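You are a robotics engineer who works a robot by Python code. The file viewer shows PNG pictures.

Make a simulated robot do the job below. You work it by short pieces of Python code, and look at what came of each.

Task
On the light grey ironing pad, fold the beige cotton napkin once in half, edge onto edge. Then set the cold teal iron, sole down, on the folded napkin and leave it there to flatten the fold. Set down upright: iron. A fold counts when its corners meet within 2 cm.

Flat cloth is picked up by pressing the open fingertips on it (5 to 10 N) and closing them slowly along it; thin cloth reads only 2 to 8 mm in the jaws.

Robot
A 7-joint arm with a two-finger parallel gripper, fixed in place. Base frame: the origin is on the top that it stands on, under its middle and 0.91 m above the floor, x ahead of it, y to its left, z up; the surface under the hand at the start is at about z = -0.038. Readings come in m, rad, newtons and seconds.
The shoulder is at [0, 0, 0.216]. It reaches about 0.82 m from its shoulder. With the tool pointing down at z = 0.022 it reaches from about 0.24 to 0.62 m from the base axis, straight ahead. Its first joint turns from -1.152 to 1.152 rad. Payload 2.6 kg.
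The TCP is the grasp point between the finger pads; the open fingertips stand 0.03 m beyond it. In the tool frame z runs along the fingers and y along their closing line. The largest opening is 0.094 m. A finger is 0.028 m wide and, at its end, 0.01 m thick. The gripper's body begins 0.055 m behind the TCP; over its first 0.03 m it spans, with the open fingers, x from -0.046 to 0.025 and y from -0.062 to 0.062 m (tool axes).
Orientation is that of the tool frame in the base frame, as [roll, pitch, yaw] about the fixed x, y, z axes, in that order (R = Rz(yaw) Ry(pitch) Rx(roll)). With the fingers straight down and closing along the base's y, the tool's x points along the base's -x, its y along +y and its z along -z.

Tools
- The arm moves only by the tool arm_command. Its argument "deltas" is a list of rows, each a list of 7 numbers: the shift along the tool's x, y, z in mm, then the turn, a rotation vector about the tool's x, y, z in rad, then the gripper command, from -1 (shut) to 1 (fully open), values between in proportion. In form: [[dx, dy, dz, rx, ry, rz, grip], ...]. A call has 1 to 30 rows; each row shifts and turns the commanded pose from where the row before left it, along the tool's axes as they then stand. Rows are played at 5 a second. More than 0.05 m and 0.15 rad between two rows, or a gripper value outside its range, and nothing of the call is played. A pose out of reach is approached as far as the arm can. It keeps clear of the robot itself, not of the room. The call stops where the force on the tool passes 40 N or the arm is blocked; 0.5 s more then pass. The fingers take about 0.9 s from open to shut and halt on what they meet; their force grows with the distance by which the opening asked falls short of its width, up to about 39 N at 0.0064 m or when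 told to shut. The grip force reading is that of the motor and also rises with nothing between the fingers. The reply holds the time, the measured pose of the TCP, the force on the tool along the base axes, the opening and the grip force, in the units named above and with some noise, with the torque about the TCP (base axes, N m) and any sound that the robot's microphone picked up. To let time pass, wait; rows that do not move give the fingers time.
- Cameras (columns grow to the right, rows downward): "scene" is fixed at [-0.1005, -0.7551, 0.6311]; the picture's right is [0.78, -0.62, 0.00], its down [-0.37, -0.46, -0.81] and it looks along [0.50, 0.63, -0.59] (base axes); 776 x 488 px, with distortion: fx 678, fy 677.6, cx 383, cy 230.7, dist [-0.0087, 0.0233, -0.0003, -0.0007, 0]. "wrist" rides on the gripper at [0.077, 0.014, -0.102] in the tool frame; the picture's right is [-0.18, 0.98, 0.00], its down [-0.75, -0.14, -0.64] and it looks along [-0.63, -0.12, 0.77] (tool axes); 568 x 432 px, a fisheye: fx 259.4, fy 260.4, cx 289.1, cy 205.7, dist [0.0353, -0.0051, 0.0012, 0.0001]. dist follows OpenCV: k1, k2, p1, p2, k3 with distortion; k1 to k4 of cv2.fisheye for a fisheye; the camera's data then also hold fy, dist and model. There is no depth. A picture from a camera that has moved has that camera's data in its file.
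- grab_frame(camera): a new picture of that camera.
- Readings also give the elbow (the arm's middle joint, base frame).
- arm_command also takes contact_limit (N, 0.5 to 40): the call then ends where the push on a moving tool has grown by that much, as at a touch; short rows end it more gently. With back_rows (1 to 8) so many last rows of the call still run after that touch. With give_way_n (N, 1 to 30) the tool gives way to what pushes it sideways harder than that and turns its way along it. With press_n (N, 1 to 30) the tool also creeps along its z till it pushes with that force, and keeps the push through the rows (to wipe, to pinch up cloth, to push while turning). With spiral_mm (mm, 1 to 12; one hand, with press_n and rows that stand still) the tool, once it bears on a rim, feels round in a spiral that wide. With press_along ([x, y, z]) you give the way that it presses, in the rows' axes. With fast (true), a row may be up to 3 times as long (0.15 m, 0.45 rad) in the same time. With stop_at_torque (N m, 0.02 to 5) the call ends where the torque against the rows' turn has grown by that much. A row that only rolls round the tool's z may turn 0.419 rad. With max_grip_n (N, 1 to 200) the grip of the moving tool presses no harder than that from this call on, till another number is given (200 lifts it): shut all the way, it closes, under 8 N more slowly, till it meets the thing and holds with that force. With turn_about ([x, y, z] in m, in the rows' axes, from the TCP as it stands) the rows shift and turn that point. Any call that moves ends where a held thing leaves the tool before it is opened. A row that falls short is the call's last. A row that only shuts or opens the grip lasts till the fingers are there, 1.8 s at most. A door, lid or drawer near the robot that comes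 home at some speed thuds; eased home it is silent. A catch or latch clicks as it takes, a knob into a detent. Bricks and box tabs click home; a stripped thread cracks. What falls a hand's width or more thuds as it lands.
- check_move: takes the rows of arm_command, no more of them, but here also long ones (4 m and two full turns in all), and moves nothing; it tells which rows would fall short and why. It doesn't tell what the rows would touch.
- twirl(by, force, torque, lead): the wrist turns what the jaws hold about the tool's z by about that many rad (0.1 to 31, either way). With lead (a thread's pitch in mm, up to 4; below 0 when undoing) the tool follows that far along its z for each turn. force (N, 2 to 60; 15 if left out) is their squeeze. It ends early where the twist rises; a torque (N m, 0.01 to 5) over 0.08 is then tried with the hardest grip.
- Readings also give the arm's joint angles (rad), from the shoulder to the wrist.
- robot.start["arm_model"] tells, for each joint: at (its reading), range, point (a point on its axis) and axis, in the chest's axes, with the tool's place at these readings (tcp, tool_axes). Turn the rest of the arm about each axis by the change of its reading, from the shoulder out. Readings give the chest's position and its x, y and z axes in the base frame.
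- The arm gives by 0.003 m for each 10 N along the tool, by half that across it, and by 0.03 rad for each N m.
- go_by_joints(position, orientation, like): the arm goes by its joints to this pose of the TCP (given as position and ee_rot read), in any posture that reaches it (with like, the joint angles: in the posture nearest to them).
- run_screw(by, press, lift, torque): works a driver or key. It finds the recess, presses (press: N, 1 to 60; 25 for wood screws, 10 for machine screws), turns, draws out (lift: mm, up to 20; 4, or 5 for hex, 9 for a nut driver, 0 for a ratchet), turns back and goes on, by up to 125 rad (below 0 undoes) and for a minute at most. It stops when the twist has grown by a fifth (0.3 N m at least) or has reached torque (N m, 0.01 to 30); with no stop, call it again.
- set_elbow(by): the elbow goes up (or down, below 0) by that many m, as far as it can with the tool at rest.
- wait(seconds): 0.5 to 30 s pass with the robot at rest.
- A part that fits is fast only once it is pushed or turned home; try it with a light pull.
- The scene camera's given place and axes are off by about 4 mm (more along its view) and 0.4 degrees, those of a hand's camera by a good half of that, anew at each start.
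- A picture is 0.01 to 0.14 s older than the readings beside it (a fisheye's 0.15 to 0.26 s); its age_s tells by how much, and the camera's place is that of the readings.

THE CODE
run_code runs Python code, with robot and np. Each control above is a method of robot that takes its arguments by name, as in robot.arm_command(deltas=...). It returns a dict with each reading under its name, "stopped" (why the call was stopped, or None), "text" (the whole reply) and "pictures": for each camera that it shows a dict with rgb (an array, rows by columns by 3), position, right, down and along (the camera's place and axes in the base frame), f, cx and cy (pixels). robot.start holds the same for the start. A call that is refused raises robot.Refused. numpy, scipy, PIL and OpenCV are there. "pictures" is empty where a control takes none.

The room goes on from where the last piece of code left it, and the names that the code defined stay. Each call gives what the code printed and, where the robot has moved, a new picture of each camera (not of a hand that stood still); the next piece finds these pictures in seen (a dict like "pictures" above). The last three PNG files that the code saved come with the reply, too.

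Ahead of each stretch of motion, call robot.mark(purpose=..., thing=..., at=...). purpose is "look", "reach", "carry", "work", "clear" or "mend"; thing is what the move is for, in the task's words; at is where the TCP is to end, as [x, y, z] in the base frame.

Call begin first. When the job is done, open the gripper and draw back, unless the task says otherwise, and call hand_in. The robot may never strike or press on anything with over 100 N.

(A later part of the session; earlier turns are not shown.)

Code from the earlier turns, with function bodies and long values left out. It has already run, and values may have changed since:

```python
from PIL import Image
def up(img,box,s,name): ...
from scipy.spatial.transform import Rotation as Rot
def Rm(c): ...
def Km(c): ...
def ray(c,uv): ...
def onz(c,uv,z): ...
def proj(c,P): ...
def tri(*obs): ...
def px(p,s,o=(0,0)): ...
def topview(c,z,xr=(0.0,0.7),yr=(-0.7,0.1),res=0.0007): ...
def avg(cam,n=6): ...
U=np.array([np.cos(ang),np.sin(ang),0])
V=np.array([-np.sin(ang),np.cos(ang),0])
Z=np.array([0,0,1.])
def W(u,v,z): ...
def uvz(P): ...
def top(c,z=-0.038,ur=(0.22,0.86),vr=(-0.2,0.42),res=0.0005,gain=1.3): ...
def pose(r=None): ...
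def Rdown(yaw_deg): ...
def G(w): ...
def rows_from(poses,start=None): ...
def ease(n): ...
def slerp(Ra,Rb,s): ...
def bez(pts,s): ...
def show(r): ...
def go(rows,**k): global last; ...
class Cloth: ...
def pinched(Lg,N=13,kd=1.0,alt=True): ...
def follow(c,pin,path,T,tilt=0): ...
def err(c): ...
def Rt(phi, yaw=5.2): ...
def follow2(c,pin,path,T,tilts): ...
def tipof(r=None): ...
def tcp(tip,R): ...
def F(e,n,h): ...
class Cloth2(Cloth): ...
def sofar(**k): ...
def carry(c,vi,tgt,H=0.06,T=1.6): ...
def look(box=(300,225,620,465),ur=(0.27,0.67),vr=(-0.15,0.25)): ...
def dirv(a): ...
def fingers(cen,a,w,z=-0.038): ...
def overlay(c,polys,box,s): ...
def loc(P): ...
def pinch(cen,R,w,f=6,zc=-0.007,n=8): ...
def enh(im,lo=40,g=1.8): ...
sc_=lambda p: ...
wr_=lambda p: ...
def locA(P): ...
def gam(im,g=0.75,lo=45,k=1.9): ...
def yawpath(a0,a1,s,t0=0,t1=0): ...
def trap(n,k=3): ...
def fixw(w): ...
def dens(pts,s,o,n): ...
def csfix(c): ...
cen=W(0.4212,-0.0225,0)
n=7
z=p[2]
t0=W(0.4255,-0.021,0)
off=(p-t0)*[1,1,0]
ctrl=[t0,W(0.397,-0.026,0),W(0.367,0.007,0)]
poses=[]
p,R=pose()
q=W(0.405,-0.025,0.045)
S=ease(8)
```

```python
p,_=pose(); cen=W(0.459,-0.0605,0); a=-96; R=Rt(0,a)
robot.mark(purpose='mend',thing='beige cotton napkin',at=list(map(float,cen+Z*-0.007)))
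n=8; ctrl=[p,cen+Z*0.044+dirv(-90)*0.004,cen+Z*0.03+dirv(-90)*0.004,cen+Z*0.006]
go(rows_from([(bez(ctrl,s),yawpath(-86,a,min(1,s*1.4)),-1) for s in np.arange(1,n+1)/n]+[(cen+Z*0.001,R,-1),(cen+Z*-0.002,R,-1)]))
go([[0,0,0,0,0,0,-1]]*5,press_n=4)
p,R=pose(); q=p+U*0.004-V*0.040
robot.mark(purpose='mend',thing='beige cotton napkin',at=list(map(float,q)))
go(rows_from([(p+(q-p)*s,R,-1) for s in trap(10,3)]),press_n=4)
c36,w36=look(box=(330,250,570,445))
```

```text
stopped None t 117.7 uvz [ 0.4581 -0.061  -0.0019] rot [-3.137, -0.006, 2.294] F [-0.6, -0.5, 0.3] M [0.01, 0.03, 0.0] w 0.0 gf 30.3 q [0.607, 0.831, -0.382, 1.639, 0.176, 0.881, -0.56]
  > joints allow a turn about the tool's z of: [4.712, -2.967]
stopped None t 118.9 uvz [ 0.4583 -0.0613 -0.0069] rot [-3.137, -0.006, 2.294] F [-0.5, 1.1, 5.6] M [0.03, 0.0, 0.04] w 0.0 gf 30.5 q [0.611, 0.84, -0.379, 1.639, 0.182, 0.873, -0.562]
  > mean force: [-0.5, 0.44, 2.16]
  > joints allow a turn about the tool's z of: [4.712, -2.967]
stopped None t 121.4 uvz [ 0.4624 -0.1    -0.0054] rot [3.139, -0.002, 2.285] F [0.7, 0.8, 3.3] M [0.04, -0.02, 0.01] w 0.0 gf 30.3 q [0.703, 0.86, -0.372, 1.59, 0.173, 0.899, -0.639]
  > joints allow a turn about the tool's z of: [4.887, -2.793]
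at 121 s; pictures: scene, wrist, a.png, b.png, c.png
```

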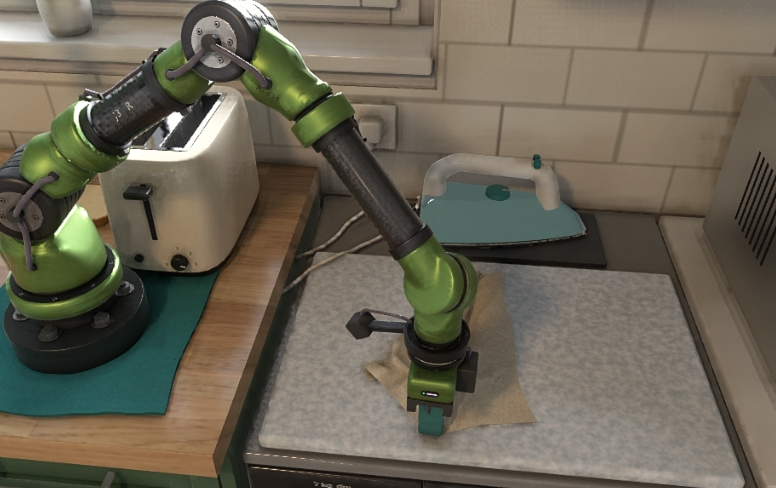

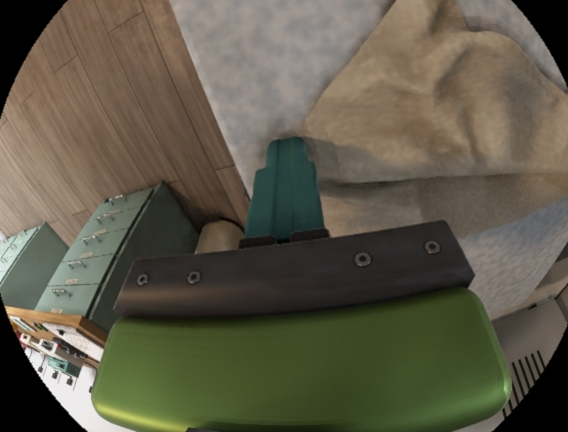

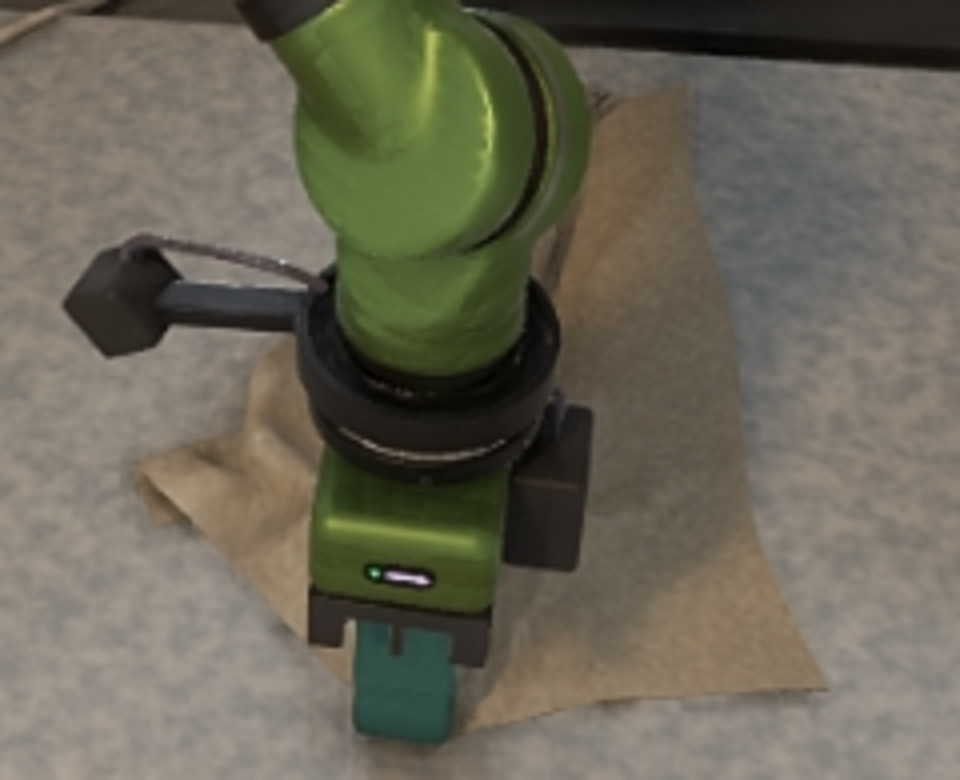

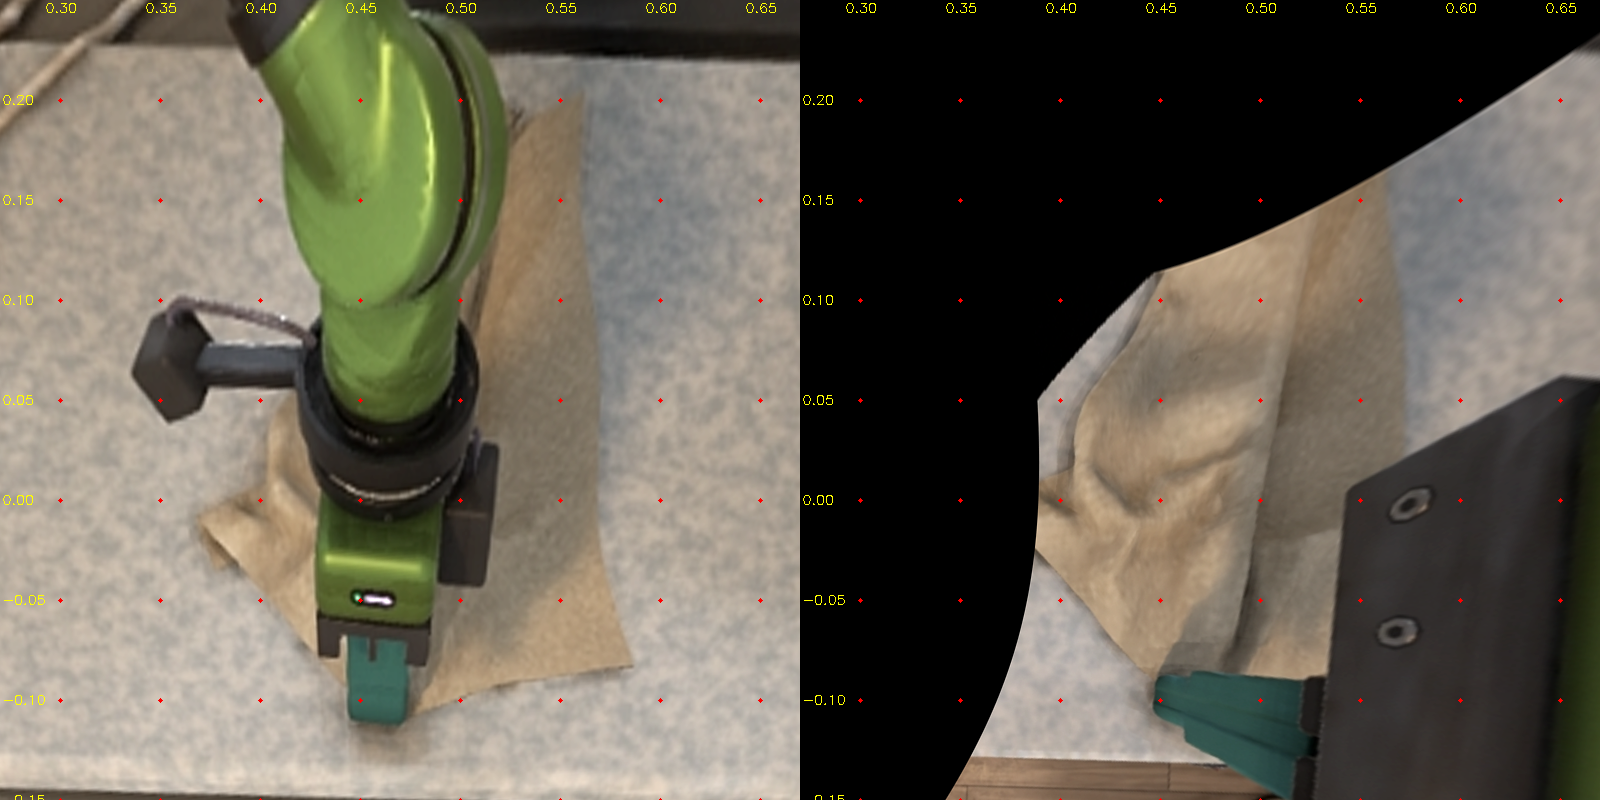

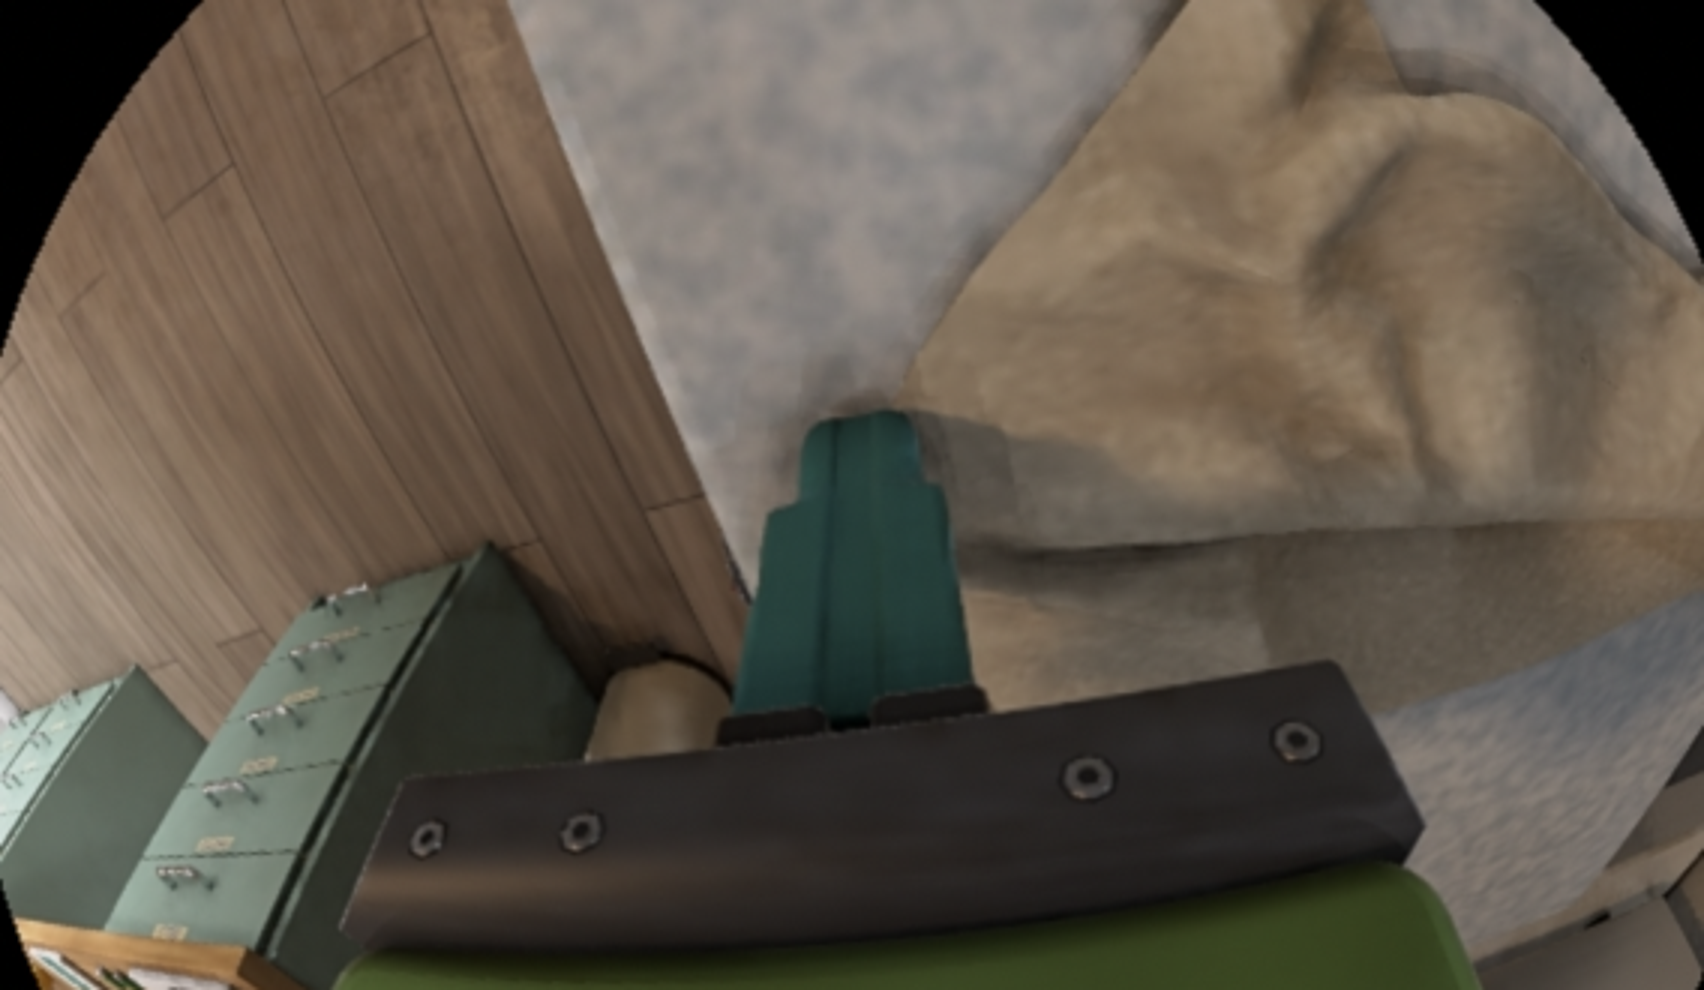

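```python
p,R=pose(); q=W(0.388,-0.018,0.032)
robot.mark(purpose='mend',thing='beige cotton napkin',at=list(map(float,q)))
S=trap(14,3)
go(rows_from([(bez([p,p+Z*0.05,q+Z*0.02,q],s),yawpath(-96,-18,max(0,s-0.08)/0.92),-1 if s<0.25 else G(0.03)) for s in S]))
c37,w37=look(box=(330,250,570,445))
```

```text
stopped None t 124.6 uvz [ 0.3888 -0.0193  0.028 ] rot [-3.139, -0.005, -2.634] F [-0.3, -0.6, -0.3] M [0.0, -0.03, 0.0] w 0.03 gf 0.1 q [0.752, 0.55, -0.059, 1.976, -0.14, 0.712, -1.531]
  > joints allow a turn about the tool's z of: [6.283, -1.745]
at 125 s; pictures: scene, wrist, a.png, b.png, c.png
```

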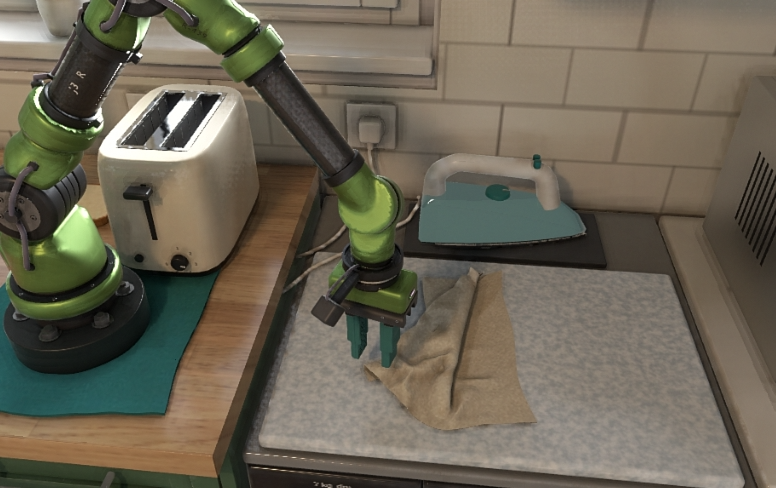

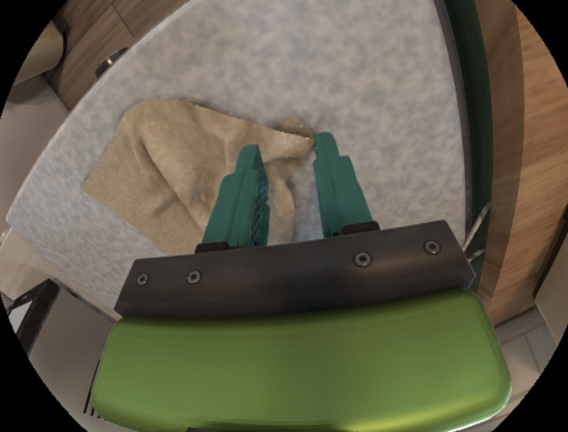

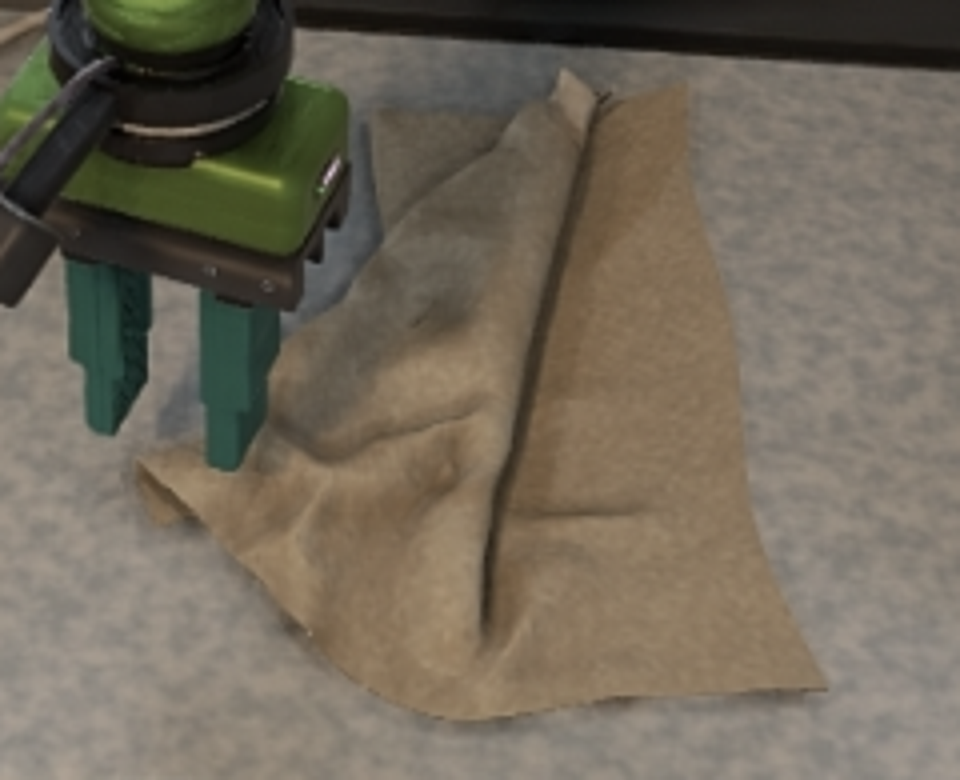

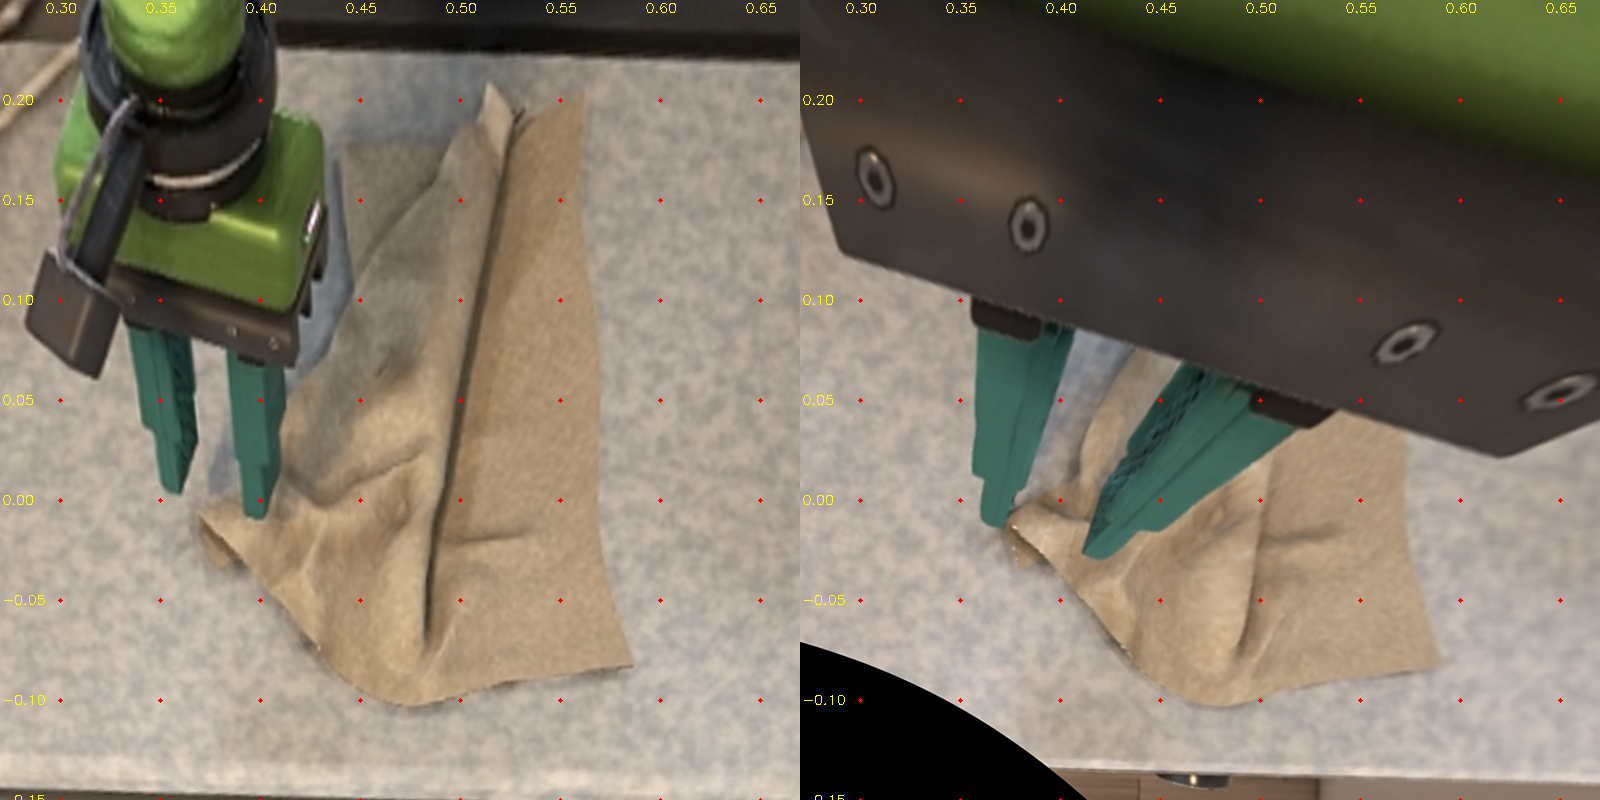

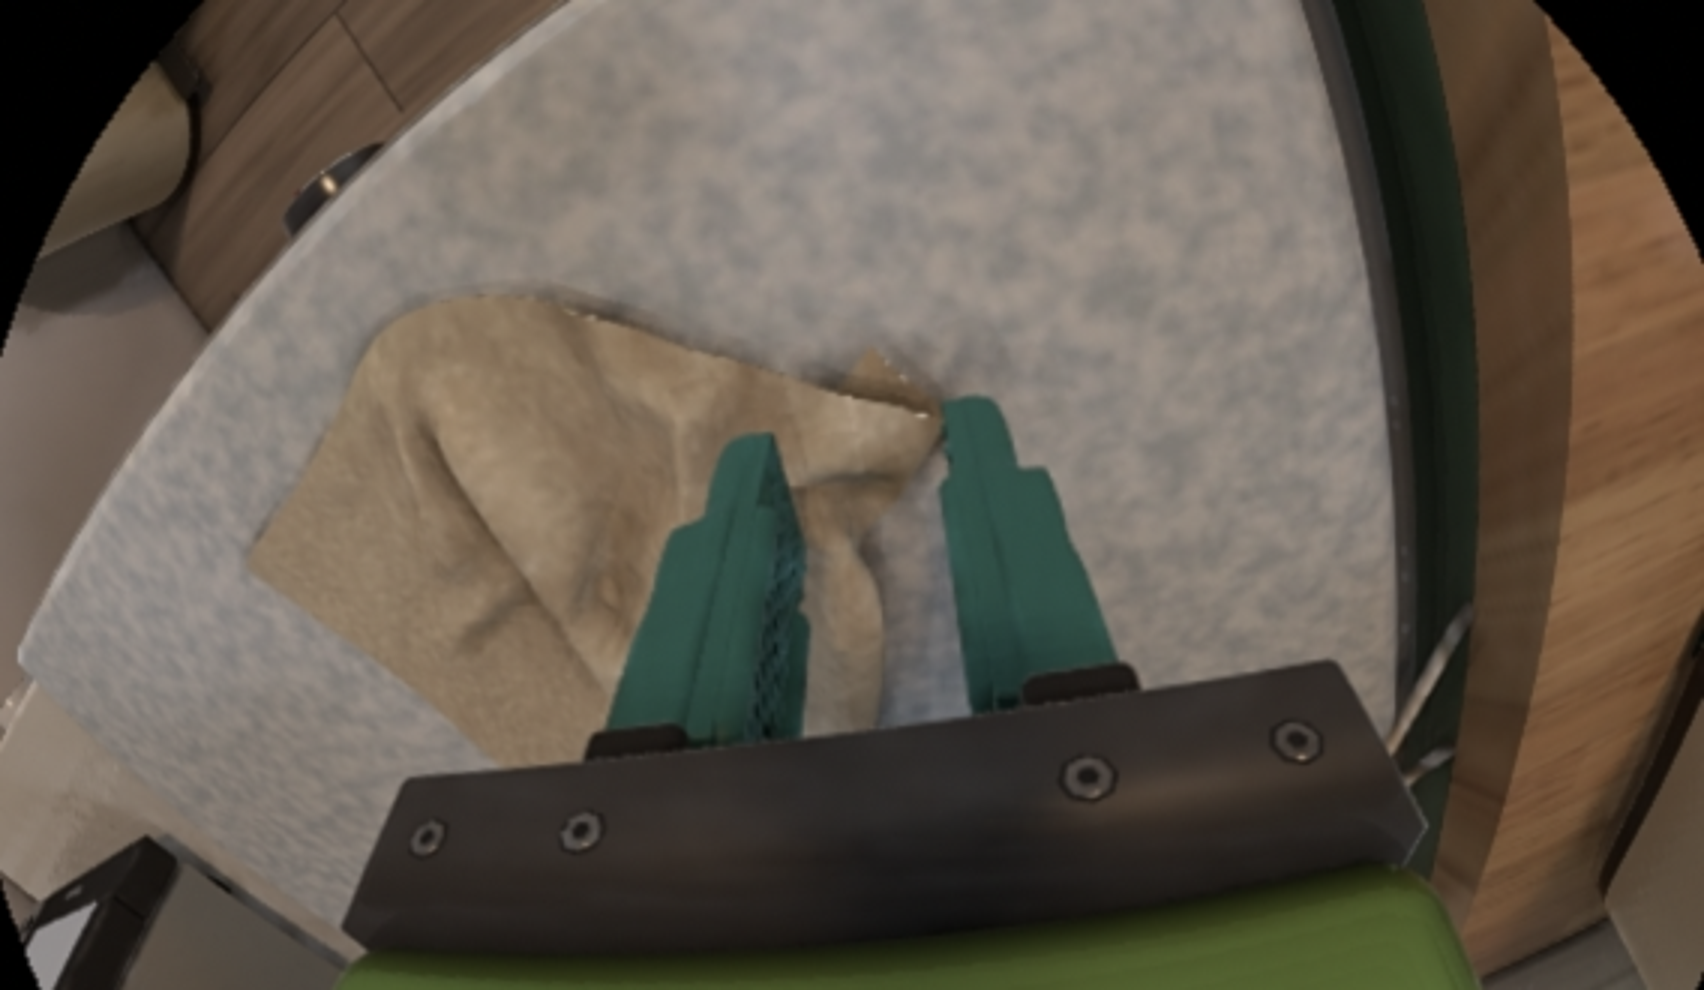

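```python
c37=avg('scene',10); w37=avg('wrist',8)
wf=fixw(w37); cs=csfix(c37)
Image.fromarray(np.hstack([top(cs,ur=(0.345,0.445),vr=(-0.07,0.05),res=0.000125),top(wf,ur=(0.345,0.445),vr=(-0.07,0.05),res=0.000125)])).save('a.png')
up(gam(c37['rgb']),(440,255,515,310),14,'b.png')
```

```text
at 125 s; pictures: a.png, b.png
```

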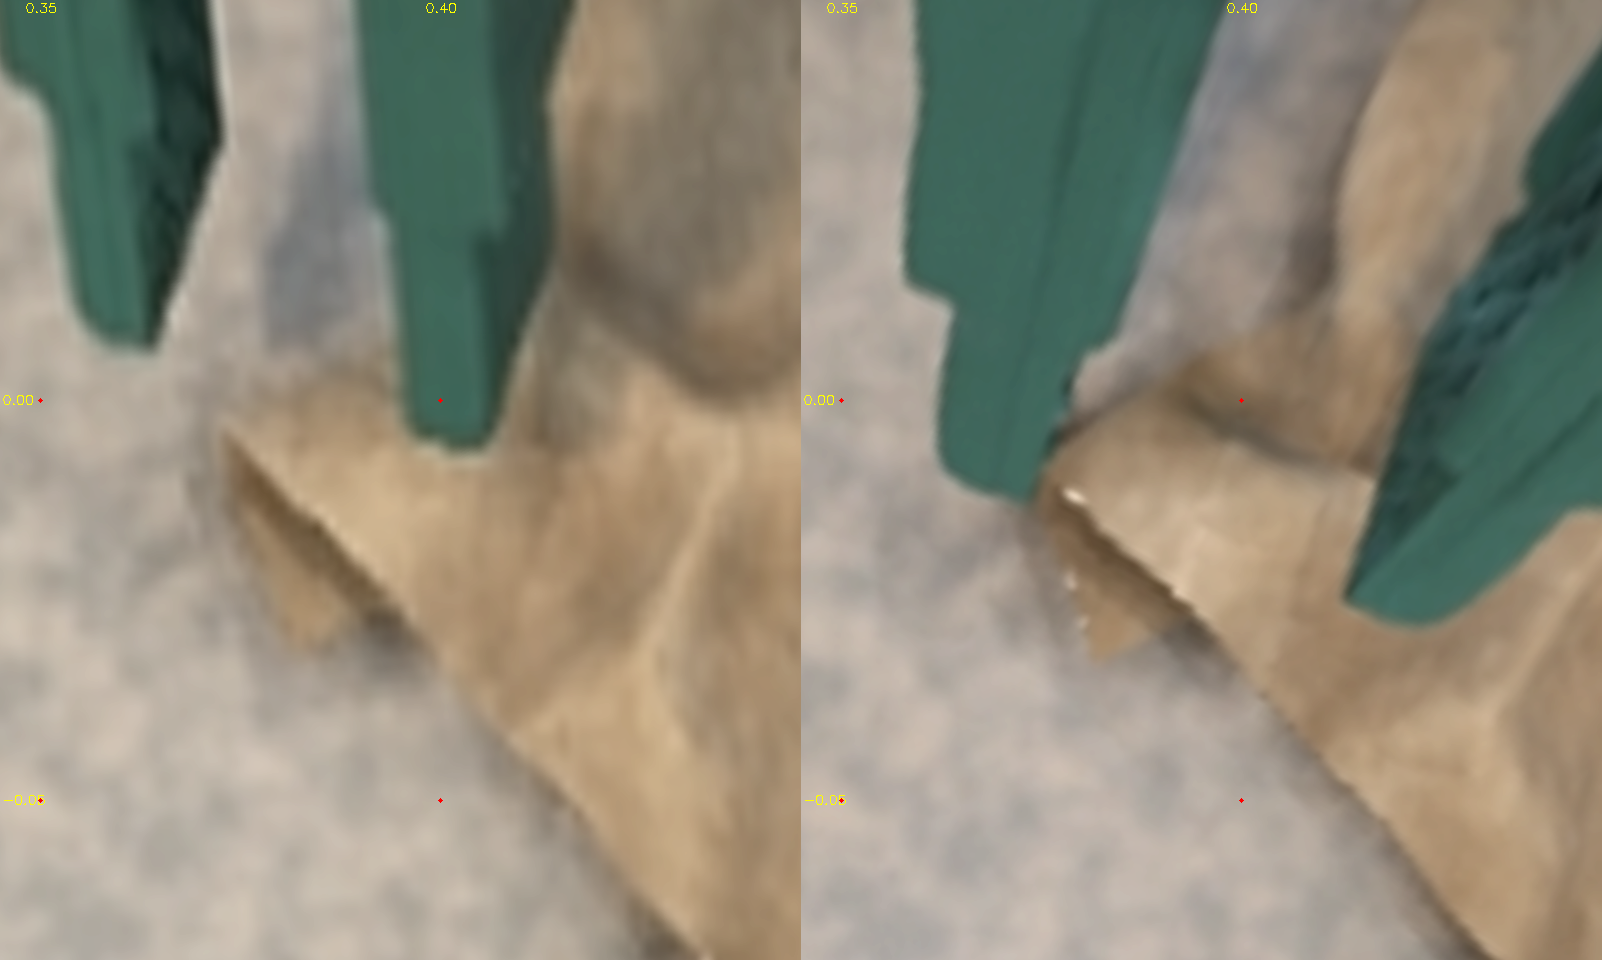

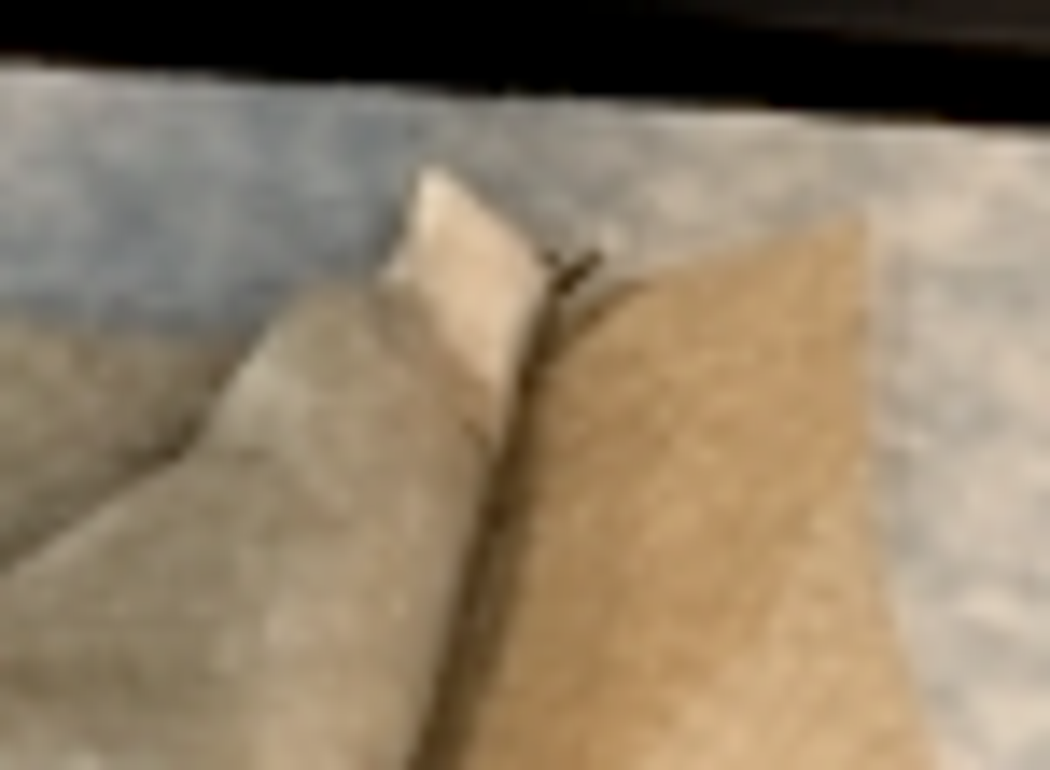

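```python
p,_=pose(); cen=W(0.3770,-0.0370,0); a0=-18; R=Rt(0,a0)
robot.mark(purpose='mend',thing='beige cotton napkin',at=list(map(float,cen+Z*-0.007)))
n=6; ctrl=[p,cen+Z*0.028,cen+Z*0.02,cen+Z*0.006]
go(rows_from([(bez(ctrl,s),R,-1) for s in np.arange(1,n+1)/n]+[(cen+Z*0.001,R,-1),(cen+Z*-0.002,R,-1)]))
go([[0,0,0,0,0,0,-1]]*5,press_n=4)
p,R=pose(); z=p[2]
t0=W(0.3825,-0.033,0); off=(p-t0)*[1,1,0]
ctrl=[t0,W(0.355,-0.025,0),W(0.344,0.0,0)]
poses=[]
for s in trap(16,3):
    a=-100*s
    poses.append((bez(ctrl,s)+Rot.from_euler('z',a,degrees=True).apply(off)+Z*z,Rt(0,a0+a),-1))
robot.mark(purpose='mend',thing='beige cotton napkin',at=list(map(float,poses[-1][0])))
go(rows_from(poses),press_n=4)
c38,w38=look(box=(310,250,560,445))
```

```text
stopped None t 126.5 uvz [ 0.3746 -0.0375 -0.0026] rot [-3.141, 0.002, -2.635] F [0.7, -0.2, 0.1] M [-0.01, 0.0, -0.03] w 0.0001 gf 30.6 q [0.817, 0.609, -0.044, 2.018, -0.096, 0.597, -1.562]
  > joints allow a turn about the tool's z of: [6.283, -1.745]
stopped None t 127.7 uvz [ 0.3753 -0.0375 -0.0069] rot [-3.141, 0.003, -2.635] F [-0.1, 0.6, 3.3] M [0.01, -0.01, 0.01] w 0.0001 gf 30.5 q [0.819, 0.623, -0.042, 2.018, -0.091, 0.581, -1.557]
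  > mean force: [-0.33, 0.33, 0.41]
  > joints allow a turn about the tool's z of: [6.283, -1.745]
stopped None t 131.2 uvz [ 0.342   0.0072 -0.0076] rot [-3.136, 0.004, 1.903] F [-0.1, -1.2, 1.9] M [-0.06, 0.01, 0.01] w 0.0001 gf 30.4 q [0.312, 0.618, -0.475, 2.154, 0.431, 0.572, -0.138]
  > joints allow a turn about the tool's z of: [4.538, -3.84]
at 131 s; pictures: scene, wrist, a.png, b.png, c.png
```

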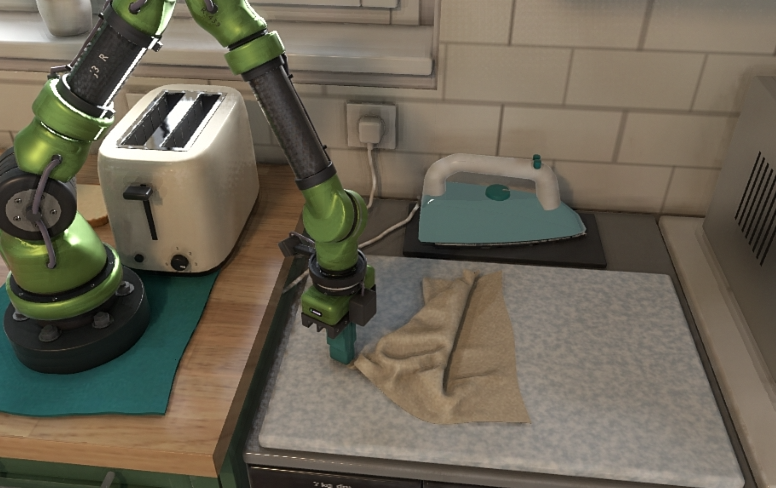

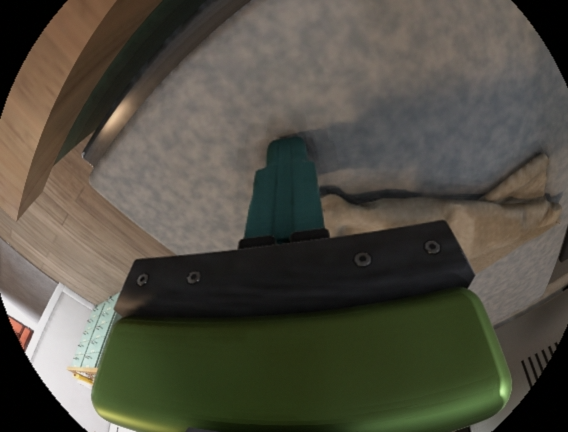

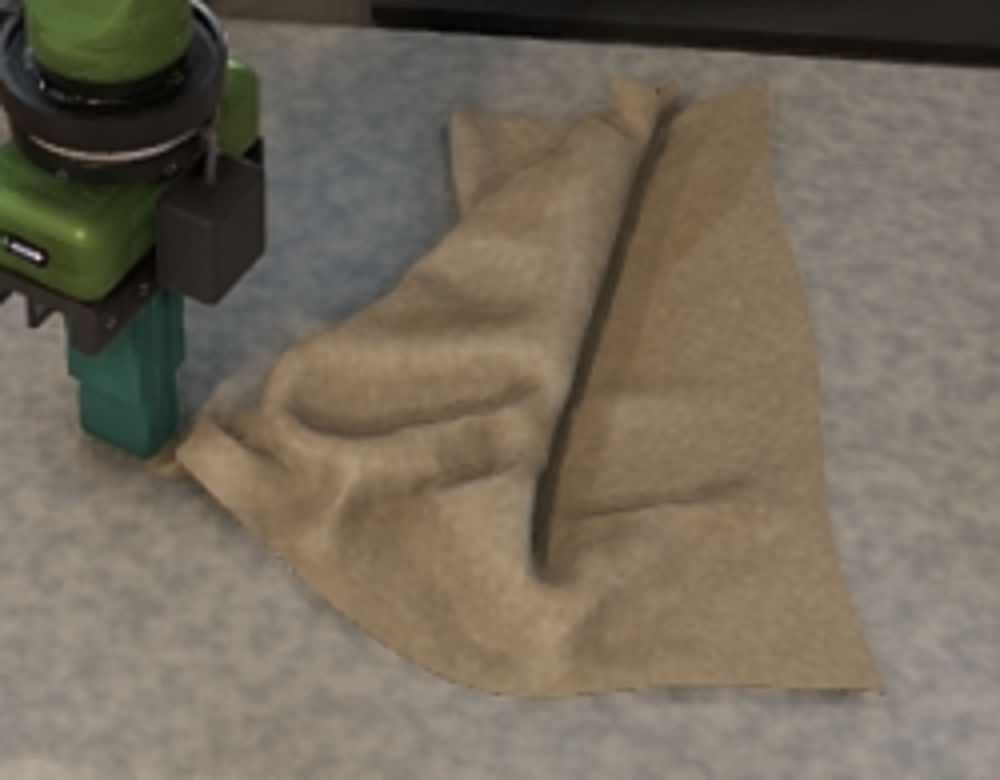

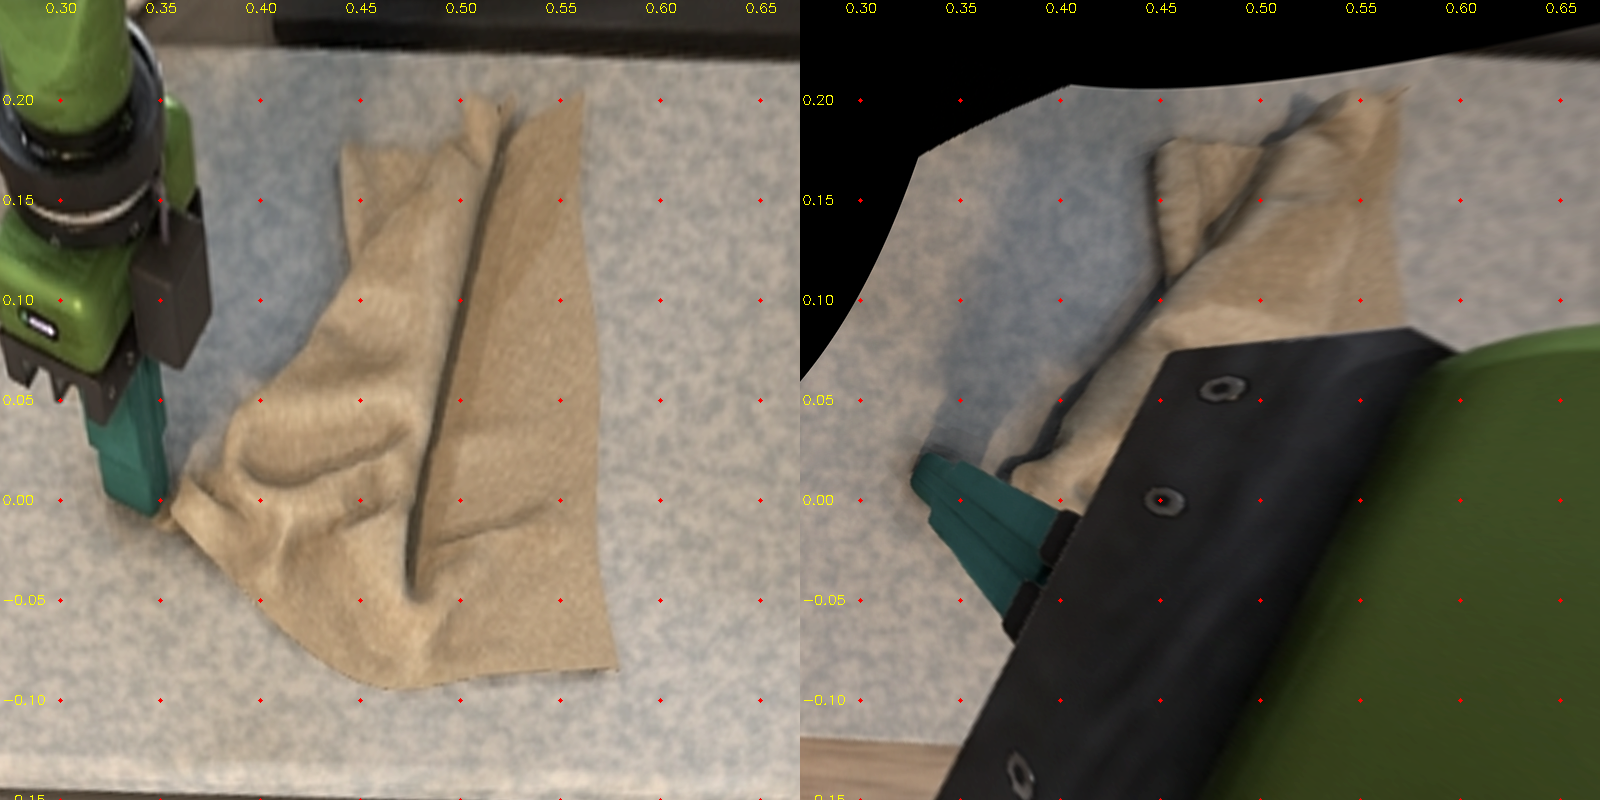

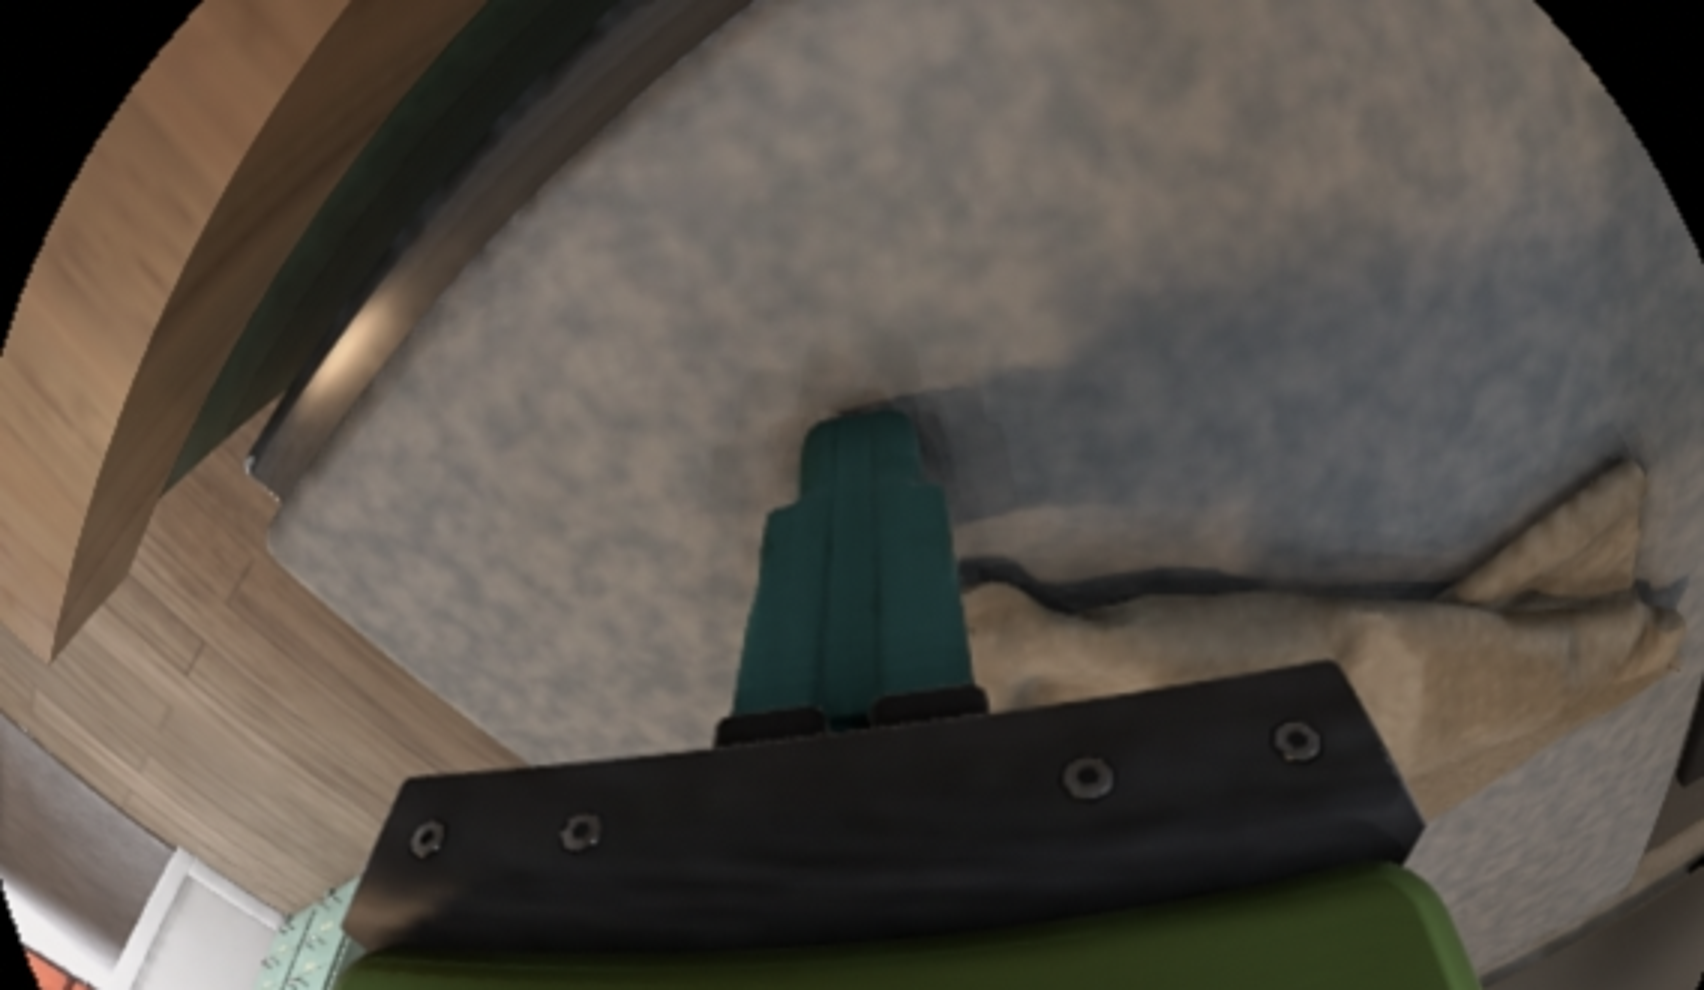

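```python
p,R=pose(); q=W(0.362,0.0,0.03)
robot.mark(purpose='reach',thing='beige cotton napkin',at=list(map(float,q)))
S=ease(7)
go(rows_from([(bez([p,p+Z*0.03,q],s),yawpath(-118,-92,max(0,s-0.2)/0.8),-1 if s<0.3 else G(0.03)) for s in S]))
c39=avg('scene',10); w39=avg('wrist',8)
wf=fixw(w39); cs=csfix(c39)
Image.fromarray(np.hstack([top(cs,ur=(0.32,0.42),vr=(-0.06,0.06),res=0.000125),top(wf,ur=(0.32,0.42),vr=(-0.06,0.06),res=0.000125)])).save('a.png')
up(gam(w39['rgb']),(200,60,400,230),6,'b.png'); up(gam(c39['rgb']),(325,320,425,400),12,'c.png')
```

```text
stopped None t 133.1 uvz [0.3627 0.0022 0.029 ] rot [3.135, -0.002, 2.354] F [0.2, 0.3, -0.3] M [0.0, -0.01, -0.01] w 0.03 gf 0.1 q [0.393, 0.536, -0.419, 2.075, 0.202, 0.703, -0.473]
  > joints allow a turn about the tool's z of: [5.236, -3.142]
at 133 s; pictures: scene, wrist, a.png, b.png, c.png
```

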